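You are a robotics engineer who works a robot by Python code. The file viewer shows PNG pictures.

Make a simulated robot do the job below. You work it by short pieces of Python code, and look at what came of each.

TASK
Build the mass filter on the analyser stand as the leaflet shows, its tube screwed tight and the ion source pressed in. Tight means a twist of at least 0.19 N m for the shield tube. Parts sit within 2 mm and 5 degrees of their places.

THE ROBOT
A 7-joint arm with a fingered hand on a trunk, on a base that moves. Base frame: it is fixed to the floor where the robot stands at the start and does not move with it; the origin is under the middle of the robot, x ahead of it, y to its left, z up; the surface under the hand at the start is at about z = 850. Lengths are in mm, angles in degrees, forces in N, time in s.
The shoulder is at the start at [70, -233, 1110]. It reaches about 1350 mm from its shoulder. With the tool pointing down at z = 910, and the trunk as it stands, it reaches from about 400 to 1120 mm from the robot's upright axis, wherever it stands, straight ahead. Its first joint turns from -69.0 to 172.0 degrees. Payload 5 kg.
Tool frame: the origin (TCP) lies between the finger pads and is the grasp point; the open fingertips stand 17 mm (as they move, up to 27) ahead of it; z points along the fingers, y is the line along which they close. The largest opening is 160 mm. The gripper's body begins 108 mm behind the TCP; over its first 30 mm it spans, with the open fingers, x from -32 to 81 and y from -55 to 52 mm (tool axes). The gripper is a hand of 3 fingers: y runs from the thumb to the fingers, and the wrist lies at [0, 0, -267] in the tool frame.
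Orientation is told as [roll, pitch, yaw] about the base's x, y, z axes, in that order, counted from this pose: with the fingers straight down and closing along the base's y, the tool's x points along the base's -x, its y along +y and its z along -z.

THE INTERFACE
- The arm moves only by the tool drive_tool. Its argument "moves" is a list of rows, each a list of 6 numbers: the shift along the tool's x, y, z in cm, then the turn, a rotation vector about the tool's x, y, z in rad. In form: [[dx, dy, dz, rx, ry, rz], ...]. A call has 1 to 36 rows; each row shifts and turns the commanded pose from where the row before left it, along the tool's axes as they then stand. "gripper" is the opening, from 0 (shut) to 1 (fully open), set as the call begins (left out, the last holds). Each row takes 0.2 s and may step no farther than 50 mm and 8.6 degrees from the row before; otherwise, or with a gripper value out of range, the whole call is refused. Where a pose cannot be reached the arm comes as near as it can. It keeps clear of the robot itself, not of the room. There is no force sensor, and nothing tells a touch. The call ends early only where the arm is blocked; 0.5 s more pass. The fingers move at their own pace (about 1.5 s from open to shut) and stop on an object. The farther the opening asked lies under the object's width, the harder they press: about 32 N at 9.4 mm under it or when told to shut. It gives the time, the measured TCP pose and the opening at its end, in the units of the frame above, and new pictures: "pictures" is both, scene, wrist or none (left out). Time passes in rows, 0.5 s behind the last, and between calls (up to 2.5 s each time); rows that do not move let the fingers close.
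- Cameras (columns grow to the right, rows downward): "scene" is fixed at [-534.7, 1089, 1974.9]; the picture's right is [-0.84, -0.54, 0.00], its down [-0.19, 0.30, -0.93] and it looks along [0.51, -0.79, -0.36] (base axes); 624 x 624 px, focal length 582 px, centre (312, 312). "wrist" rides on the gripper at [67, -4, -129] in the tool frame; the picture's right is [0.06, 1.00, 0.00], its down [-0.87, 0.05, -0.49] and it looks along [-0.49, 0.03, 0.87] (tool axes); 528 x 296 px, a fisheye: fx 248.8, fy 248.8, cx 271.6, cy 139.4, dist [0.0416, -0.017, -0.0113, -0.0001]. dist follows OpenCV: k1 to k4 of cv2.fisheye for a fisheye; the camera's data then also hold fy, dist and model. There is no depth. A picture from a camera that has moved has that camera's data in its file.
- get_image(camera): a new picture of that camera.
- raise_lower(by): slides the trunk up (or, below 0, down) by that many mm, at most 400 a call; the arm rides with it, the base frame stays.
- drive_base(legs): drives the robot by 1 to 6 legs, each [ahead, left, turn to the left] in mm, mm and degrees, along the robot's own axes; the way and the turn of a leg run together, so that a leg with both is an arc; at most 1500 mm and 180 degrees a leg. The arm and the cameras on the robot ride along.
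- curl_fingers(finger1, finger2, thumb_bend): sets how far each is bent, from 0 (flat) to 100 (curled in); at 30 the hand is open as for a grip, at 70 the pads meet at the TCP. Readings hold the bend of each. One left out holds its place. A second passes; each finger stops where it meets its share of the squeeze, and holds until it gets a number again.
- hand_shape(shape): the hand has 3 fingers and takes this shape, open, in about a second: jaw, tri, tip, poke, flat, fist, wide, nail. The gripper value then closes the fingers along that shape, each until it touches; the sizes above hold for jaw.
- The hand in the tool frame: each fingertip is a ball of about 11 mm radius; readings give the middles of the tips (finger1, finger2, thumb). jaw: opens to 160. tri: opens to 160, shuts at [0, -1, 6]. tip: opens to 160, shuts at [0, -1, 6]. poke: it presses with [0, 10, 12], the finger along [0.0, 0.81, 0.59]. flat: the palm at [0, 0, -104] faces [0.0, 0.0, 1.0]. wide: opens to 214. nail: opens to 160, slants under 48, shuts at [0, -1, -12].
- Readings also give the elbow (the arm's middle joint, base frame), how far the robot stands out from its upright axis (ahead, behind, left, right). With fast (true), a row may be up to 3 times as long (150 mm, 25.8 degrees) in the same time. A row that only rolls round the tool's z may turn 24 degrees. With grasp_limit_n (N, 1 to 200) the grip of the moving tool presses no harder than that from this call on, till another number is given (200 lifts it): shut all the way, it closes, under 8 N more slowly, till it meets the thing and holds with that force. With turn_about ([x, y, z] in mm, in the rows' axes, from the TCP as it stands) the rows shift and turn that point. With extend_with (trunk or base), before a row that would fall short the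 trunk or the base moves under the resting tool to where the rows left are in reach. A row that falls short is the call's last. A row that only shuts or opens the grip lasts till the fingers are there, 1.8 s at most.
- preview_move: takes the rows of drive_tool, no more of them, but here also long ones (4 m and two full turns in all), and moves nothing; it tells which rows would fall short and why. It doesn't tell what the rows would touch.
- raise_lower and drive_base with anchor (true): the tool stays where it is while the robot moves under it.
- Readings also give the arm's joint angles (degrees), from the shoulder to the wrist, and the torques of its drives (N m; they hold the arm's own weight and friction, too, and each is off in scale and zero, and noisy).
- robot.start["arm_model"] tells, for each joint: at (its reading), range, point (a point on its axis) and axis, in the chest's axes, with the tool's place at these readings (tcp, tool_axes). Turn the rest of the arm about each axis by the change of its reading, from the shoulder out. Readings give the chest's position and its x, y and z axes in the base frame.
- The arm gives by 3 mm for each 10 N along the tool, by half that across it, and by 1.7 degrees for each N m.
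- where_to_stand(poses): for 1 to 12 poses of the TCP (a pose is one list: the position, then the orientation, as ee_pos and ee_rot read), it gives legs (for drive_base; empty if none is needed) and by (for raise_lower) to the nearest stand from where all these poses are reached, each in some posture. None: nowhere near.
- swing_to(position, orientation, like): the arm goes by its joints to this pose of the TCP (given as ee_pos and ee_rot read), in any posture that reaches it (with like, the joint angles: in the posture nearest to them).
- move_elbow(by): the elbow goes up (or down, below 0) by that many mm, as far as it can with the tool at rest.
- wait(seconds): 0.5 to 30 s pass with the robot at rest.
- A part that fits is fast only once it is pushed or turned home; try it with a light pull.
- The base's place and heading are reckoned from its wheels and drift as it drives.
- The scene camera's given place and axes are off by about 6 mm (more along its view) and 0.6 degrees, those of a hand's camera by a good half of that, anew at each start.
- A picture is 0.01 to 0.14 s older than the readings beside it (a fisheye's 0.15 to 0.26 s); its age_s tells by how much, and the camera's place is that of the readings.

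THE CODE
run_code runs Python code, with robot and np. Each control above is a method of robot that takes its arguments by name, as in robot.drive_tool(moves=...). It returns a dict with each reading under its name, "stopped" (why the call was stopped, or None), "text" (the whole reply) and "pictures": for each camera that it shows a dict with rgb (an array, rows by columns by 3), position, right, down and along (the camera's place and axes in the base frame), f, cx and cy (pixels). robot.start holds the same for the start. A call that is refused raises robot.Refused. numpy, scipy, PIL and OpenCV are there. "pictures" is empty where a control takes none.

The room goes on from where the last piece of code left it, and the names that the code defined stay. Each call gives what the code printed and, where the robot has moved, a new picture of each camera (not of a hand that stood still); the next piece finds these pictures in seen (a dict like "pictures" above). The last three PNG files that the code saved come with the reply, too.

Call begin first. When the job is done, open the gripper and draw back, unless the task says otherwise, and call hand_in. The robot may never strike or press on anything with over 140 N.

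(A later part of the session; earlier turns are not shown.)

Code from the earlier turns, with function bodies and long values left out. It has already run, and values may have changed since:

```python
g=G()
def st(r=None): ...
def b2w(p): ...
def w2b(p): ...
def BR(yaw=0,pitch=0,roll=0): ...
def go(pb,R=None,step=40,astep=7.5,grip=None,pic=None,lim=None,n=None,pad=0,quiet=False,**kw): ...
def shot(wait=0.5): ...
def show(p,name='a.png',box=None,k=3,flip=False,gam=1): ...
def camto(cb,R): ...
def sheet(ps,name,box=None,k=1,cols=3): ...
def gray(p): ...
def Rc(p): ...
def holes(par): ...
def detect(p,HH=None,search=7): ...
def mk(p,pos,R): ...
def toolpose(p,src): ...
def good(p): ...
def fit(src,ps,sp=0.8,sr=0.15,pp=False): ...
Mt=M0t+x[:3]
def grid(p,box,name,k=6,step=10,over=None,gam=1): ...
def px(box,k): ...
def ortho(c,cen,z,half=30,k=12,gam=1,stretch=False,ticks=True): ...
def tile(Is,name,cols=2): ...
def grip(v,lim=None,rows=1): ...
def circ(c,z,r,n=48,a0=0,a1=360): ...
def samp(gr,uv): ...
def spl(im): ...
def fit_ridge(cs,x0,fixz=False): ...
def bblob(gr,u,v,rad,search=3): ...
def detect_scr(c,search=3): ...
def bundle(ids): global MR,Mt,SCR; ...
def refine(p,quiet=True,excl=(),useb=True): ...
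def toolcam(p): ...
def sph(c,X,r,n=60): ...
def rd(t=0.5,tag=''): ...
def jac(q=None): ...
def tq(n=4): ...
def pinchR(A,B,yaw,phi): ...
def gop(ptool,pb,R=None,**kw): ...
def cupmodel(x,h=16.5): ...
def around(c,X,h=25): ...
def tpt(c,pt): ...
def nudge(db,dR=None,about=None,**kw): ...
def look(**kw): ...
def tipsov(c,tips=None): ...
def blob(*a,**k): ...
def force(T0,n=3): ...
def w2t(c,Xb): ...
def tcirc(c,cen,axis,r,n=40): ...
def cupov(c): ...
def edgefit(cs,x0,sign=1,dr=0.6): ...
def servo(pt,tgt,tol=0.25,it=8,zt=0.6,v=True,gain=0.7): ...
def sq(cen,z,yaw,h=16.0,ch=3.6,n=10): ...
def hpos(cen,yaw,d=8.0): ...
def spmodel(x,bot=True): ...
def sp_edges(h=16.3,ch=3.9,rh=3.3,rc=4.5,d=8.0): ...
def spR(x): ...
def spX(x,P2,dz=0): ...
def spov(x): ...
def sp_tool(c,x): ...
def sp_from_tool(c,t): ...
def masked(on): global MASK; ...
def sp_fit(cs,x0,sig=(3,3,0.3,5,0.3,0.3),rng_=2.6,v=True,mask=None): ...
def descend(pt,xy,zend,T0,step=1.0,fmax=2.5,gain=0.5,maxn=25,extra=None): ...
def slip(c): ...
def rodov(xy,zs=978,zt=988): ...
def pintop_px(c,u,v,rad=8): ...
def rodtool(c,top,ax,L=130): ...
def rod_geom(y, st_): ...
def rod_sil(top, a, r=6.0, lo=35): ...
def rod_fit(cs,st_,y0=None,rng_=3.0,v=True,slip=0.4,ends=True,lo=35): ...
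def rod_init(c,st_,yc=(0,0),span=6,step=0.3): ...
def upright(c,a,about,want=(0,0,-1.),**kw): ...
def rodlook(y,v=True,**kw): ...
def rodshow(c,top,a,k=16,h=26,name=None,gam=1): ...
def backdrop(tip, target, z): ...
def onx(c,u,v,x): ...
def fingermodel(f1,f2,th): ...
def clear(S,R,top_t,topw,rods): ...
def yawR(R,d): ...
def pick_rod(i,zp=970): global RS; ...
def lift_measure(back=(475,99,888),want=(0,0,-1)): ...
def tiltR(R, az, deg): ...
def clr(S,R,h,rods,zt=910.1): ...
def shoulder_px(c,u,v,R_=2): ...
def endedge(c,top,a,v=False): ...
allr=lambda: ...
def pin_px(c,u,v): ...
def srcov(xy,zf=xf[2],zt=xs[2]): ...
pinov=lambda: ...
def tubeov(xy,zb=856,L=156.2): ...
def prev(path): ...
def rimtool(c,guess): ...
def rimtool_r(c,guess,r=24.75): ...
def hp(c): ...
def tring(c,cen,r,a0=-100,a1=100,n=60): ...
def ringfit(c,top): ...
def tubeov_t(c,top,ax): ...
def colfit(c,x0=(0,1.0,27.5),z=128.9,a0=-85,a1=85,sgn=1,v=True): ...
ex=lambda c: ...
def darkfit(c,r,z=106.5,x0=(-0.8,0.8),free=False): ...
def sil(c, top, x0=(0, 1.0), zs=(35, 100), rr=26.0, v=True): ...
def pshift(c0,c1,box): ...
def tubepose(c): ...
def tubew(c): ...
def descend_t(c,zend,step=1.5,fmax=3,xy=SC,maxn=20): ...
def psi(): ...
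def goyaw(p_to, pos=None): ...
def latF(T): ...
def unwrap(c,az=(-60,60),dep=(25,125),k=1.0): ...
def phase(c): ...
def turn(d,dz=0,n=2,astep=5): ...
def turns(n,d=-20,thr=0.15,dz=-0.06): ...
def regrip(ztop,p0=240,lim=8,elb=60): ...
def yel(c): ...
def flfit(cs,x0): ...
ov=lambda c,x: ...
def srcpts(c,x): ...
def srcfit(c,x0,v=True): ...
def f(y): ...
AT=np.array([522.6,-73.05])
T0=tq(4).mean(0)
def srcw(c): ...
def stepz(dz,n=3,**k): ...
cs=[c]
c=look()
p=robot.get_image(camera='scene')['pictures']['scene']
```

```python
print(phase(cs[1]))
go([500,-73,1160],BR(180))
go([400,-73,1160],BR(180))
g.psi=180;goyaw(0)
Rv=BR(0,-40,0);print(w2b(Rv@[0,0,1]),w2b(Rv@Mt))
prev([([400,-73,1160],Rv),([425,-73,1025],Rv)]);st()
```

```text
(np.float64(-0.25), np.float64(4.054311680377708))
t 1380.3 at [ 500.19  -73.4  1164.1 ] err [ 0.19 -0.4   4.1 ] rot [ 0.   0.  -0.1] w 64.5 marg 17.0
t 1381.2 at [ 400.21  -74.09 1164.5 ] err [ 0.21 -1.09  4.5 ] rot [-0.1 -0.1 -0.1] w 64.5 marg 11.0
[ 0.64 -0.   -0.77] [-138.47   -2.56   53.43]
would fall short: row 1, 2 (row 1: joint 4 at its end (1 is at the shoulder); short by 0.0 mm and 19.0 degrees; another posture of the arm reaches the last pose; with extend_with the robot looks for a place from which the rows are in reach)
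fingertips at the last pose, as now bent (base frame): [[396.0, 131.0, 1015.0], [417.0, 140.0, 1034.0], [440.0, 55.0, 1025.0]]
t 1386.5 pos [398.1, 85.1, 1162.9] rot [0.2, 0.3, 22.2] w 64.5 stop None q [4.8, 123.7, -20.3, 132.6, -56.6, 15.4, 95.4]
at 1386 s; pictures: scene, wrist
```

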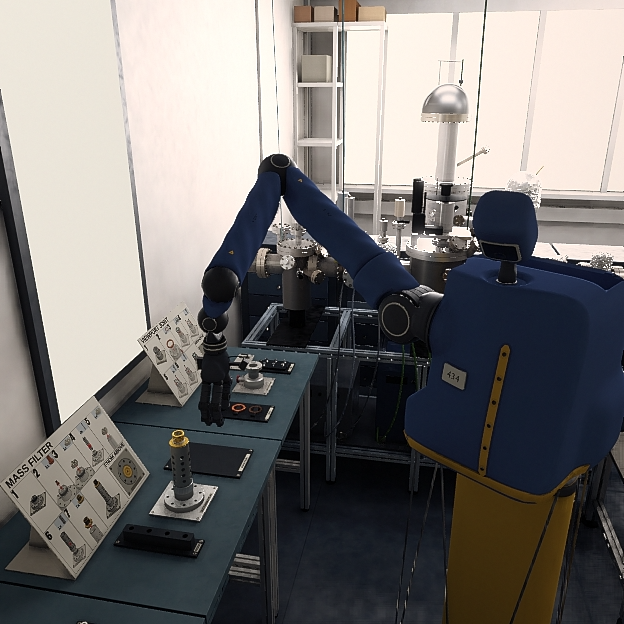

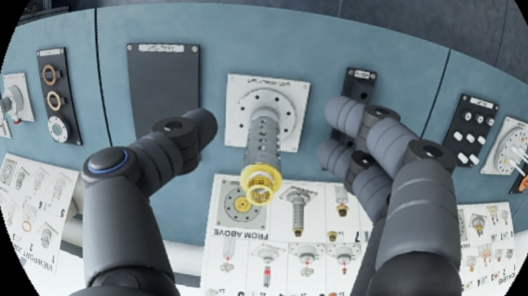

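```python
Rv=BR(0,-8,0)
prev([([420,-73,1100],Rv),([425,-73,1010],Rv)])
go([420,-73,1100],Rv,step=25);go([425,-73,1010],Rv,step=20)
c=look(quiet=False)
box=around(c,b2w([*AT,1055]),50)
ovs=[(circ(AT,1052,26,60,100,260),'cyan'),(circ(AT,1054.4,26.2,60),'red')]
tile([grid(c,box,None,9),grid(c,box,None,9,over=ovs)],'a.png')
tile([grid(c,around(c,b2w([*AT,900]),45),None,9)],'b.png',1)
```

```text
every row is in reach
fingertips at the last pose, as now bent (base frame): [[390.0, 128.0, 1006.0], [418.0, 140.0, 1010.0], [437.0, 54.0, 1009.0]]
t 1387.5 at [ 418.68  -74.71 1103.  ] err [-1.32 -1.71  3.  ] rot [-0.1   0.3   0.09] w 64.5 marg 10.0
t 1388.9 at [ 425.11  -74.34 1013.3 ] err [ 0.11 -1.34  3.3 ] rot [-0.1   0.3   0.09] w 64.5 marg 13.0
shot 604 holes [1, 2, 3, 4, 5] scr [0, 2, 3, 5] rms 0.156 tool [ 424.26  -73.67 1014.7 ] vs cmd [-0.74 -0.67  4.7 ] rot vs cmd [-0.04  0.26  0.05]
at 1389 s; pictures: scene, wrist, a.png, b.png
```

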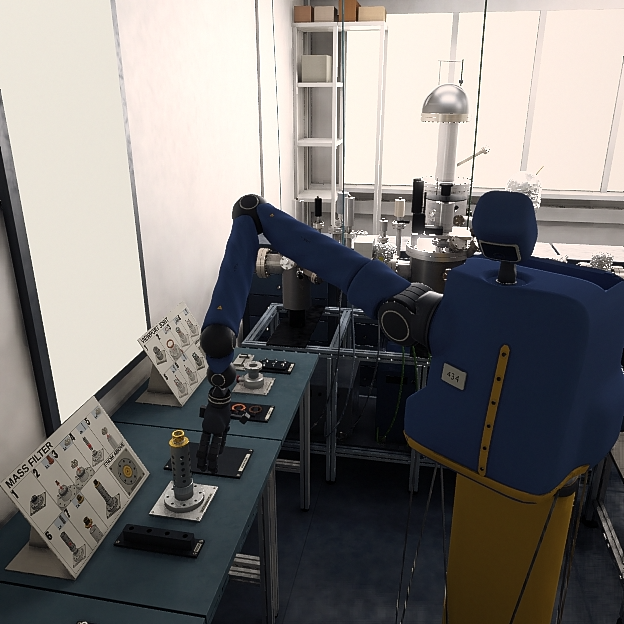

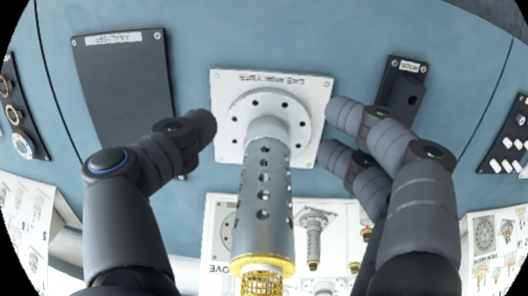

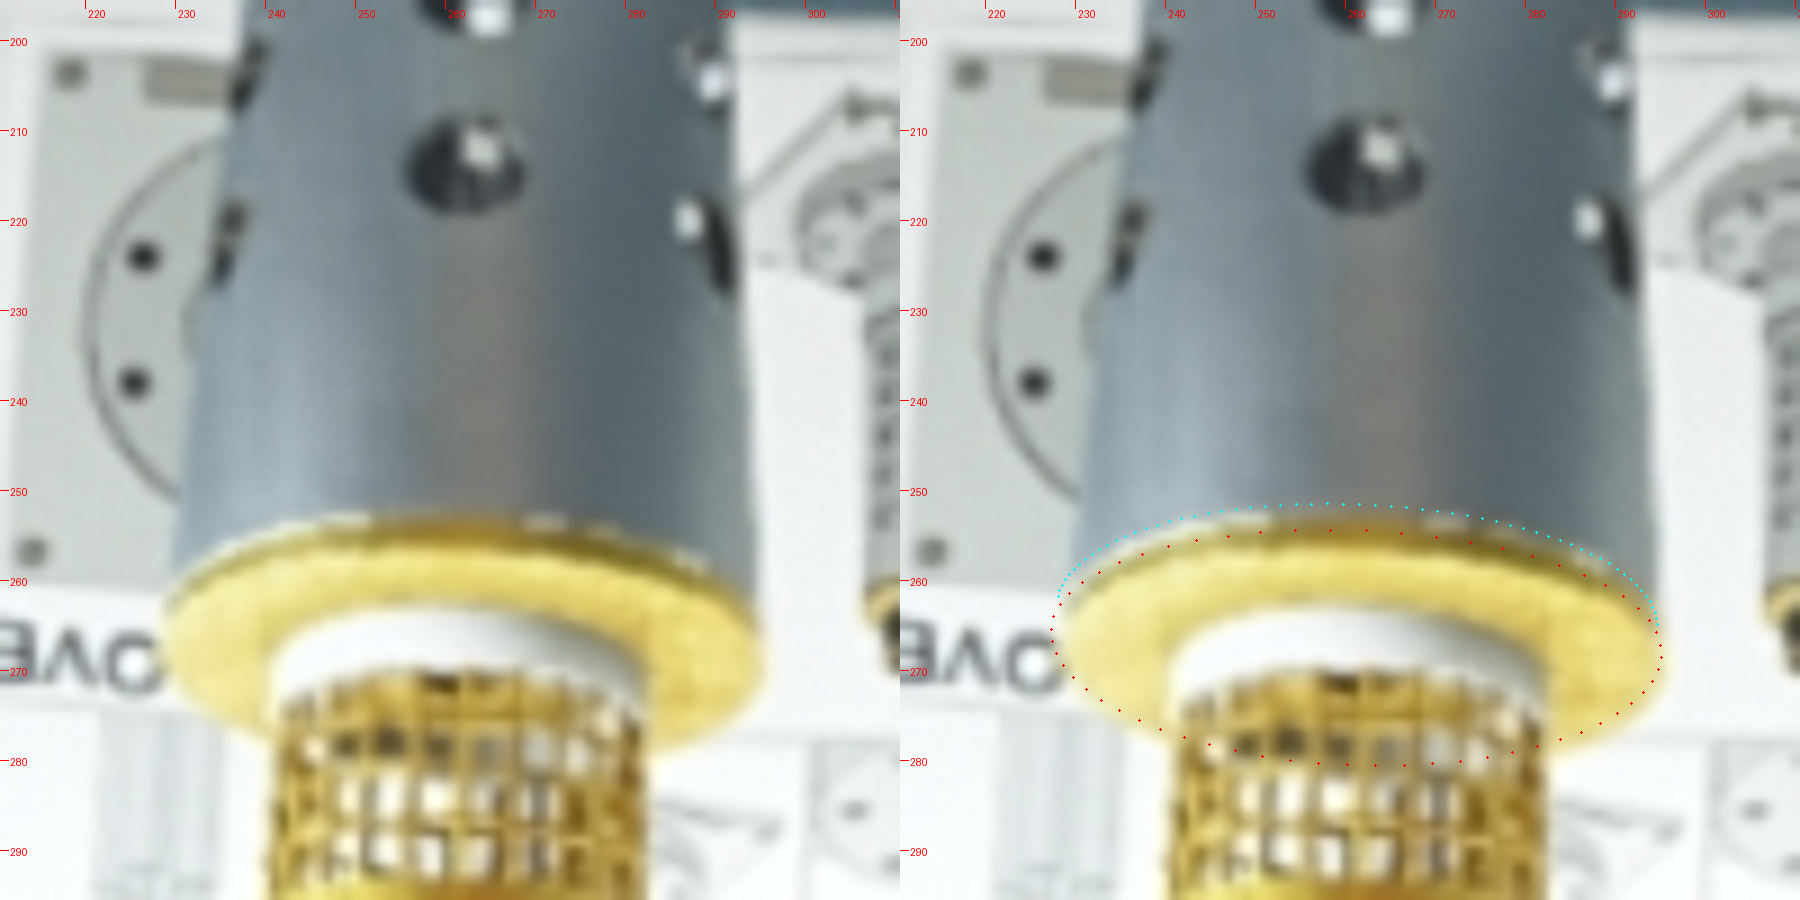

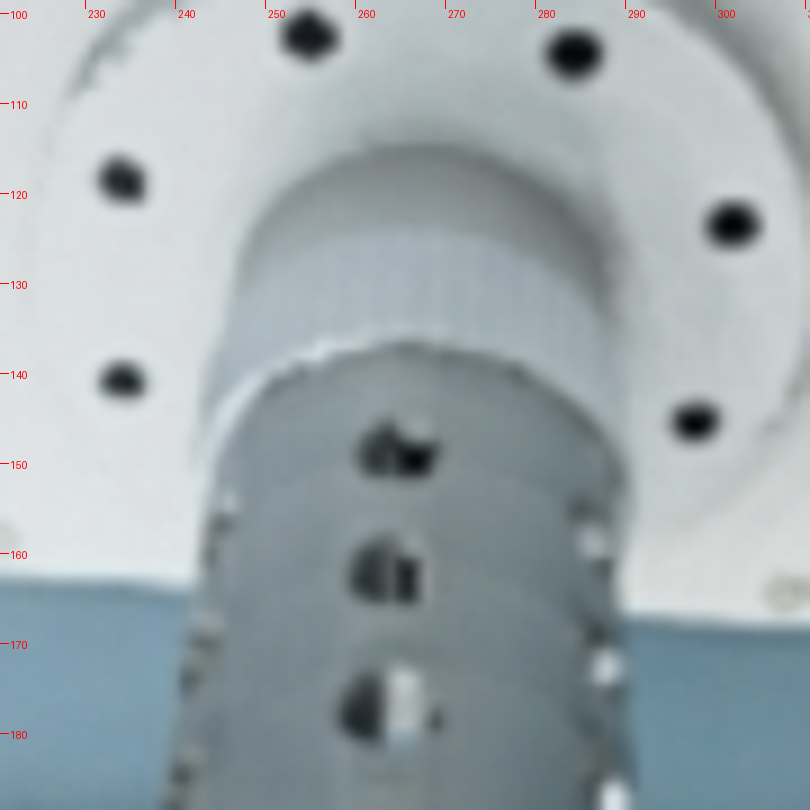

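```python
go([415,-73,1100],BR(0),step=25)
go([400,-90,1190],BR(0),step=30)
grip(1.0,lim=200);rd(0.5)
c=look();st()
p=robot.get_image(camera='scene')['pictures']['scene']
tile([grid(p,(0,320,320,624),None,4,step=0)],'a.png',1)
```

```text
t 1390.6 at [ 415.97  -74.45 1104.1 ] err [ 0.97 -1.45  4.1 ] rot [0.1 0.3 0.1] w 64.5 marg 14.0
t 1391.8 at [ 397.25  -91.16 1194.6 ] err [-2.75 -1.16  4.6 ] rot [0.1 0.3 0.1] w 64.5 marg 11.0
grip 1.0 w 159.6 tips [[14.6, 89.9, 5.9], [-15.1, 90.6, 7.8], [1.0, -92.5, 4.9]] bend [30.0, 30.0, 31.0] None
 w 159.7 tips [[14.5, 90.7, 6.2], [-15.1, 90.6, 7.8], [1.0, -92.5, 4.9]] bend [30.0, 30.0, 27.0]
t 1394.0 pos [403.8, 68.8, 1193.3] rot [0.0, 0.4, 22.5] w 159.7 stop None q [9.6, 126.6, -22.9, 133.0, -57.2, 19.0, 93.4]
at 1394 s; pictures: scene, wrist, a.png
```

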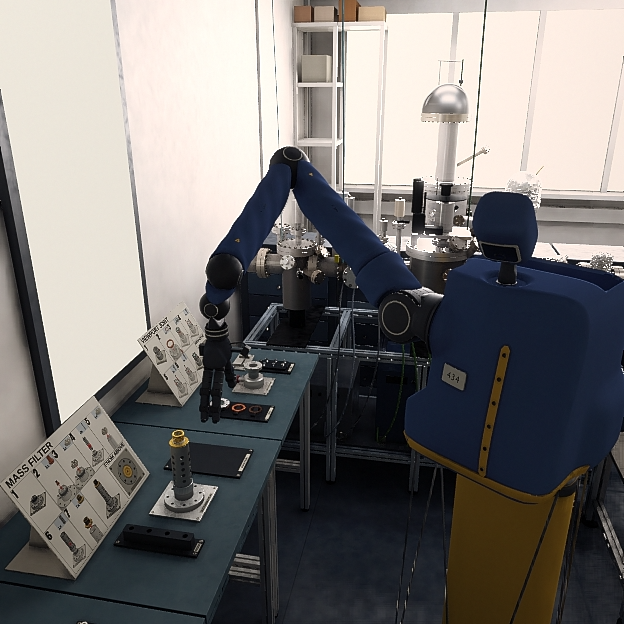

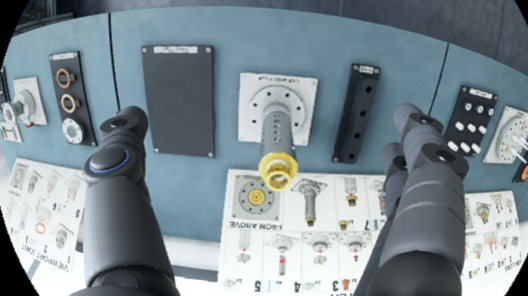

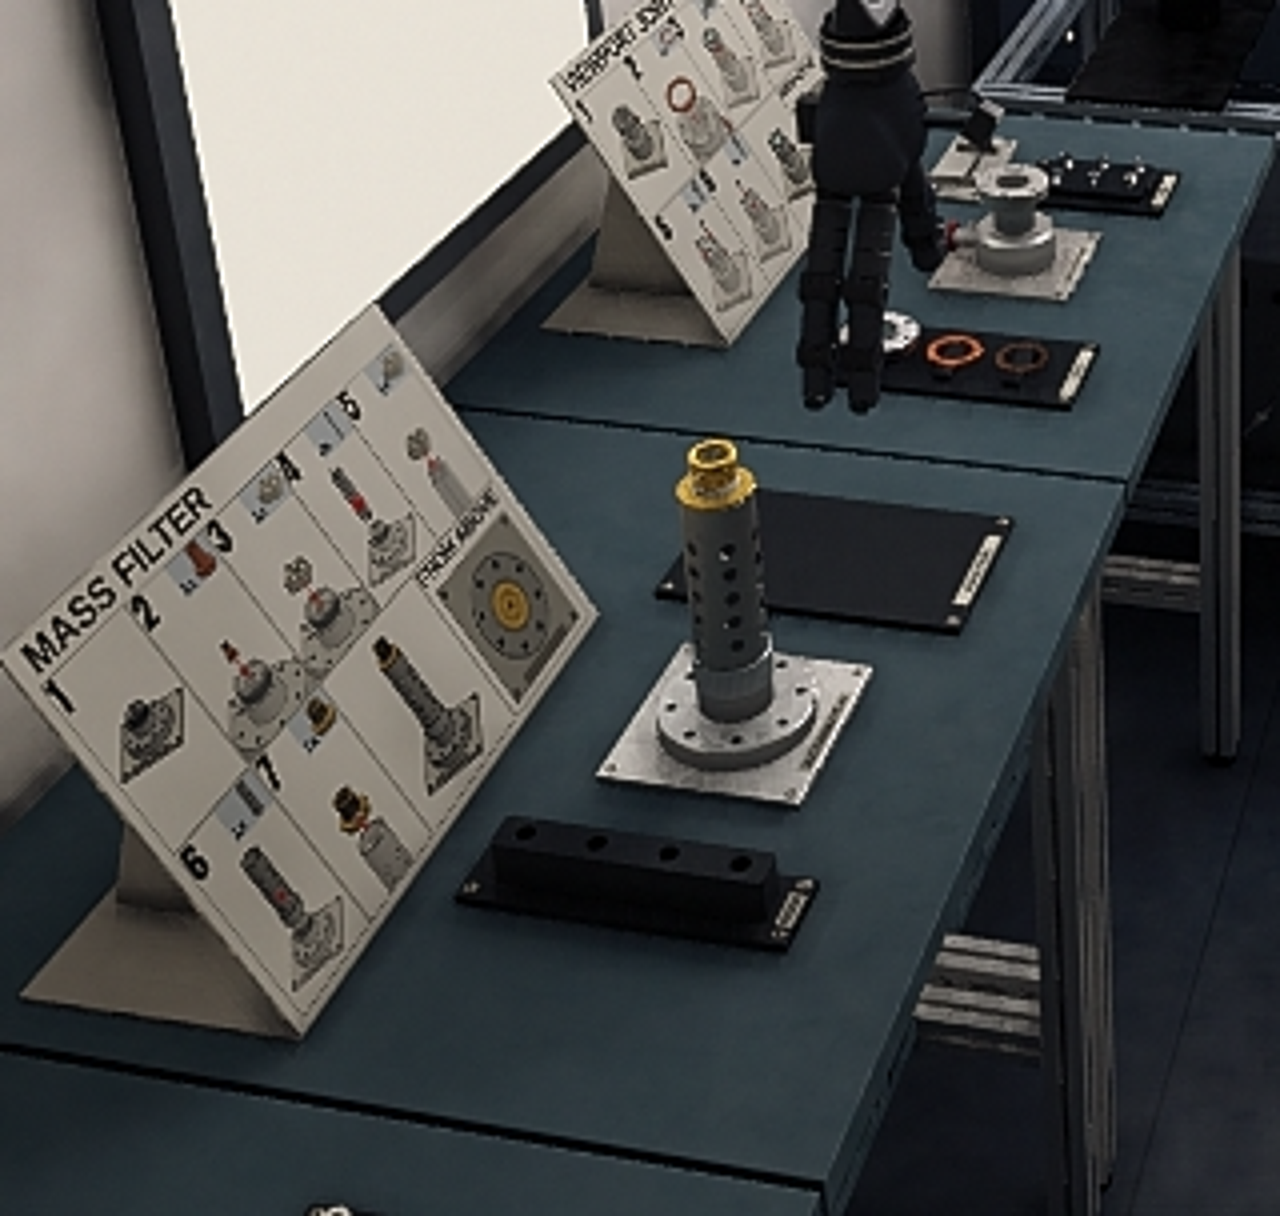

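Request:
hand_in()

```text
Handed in.
```

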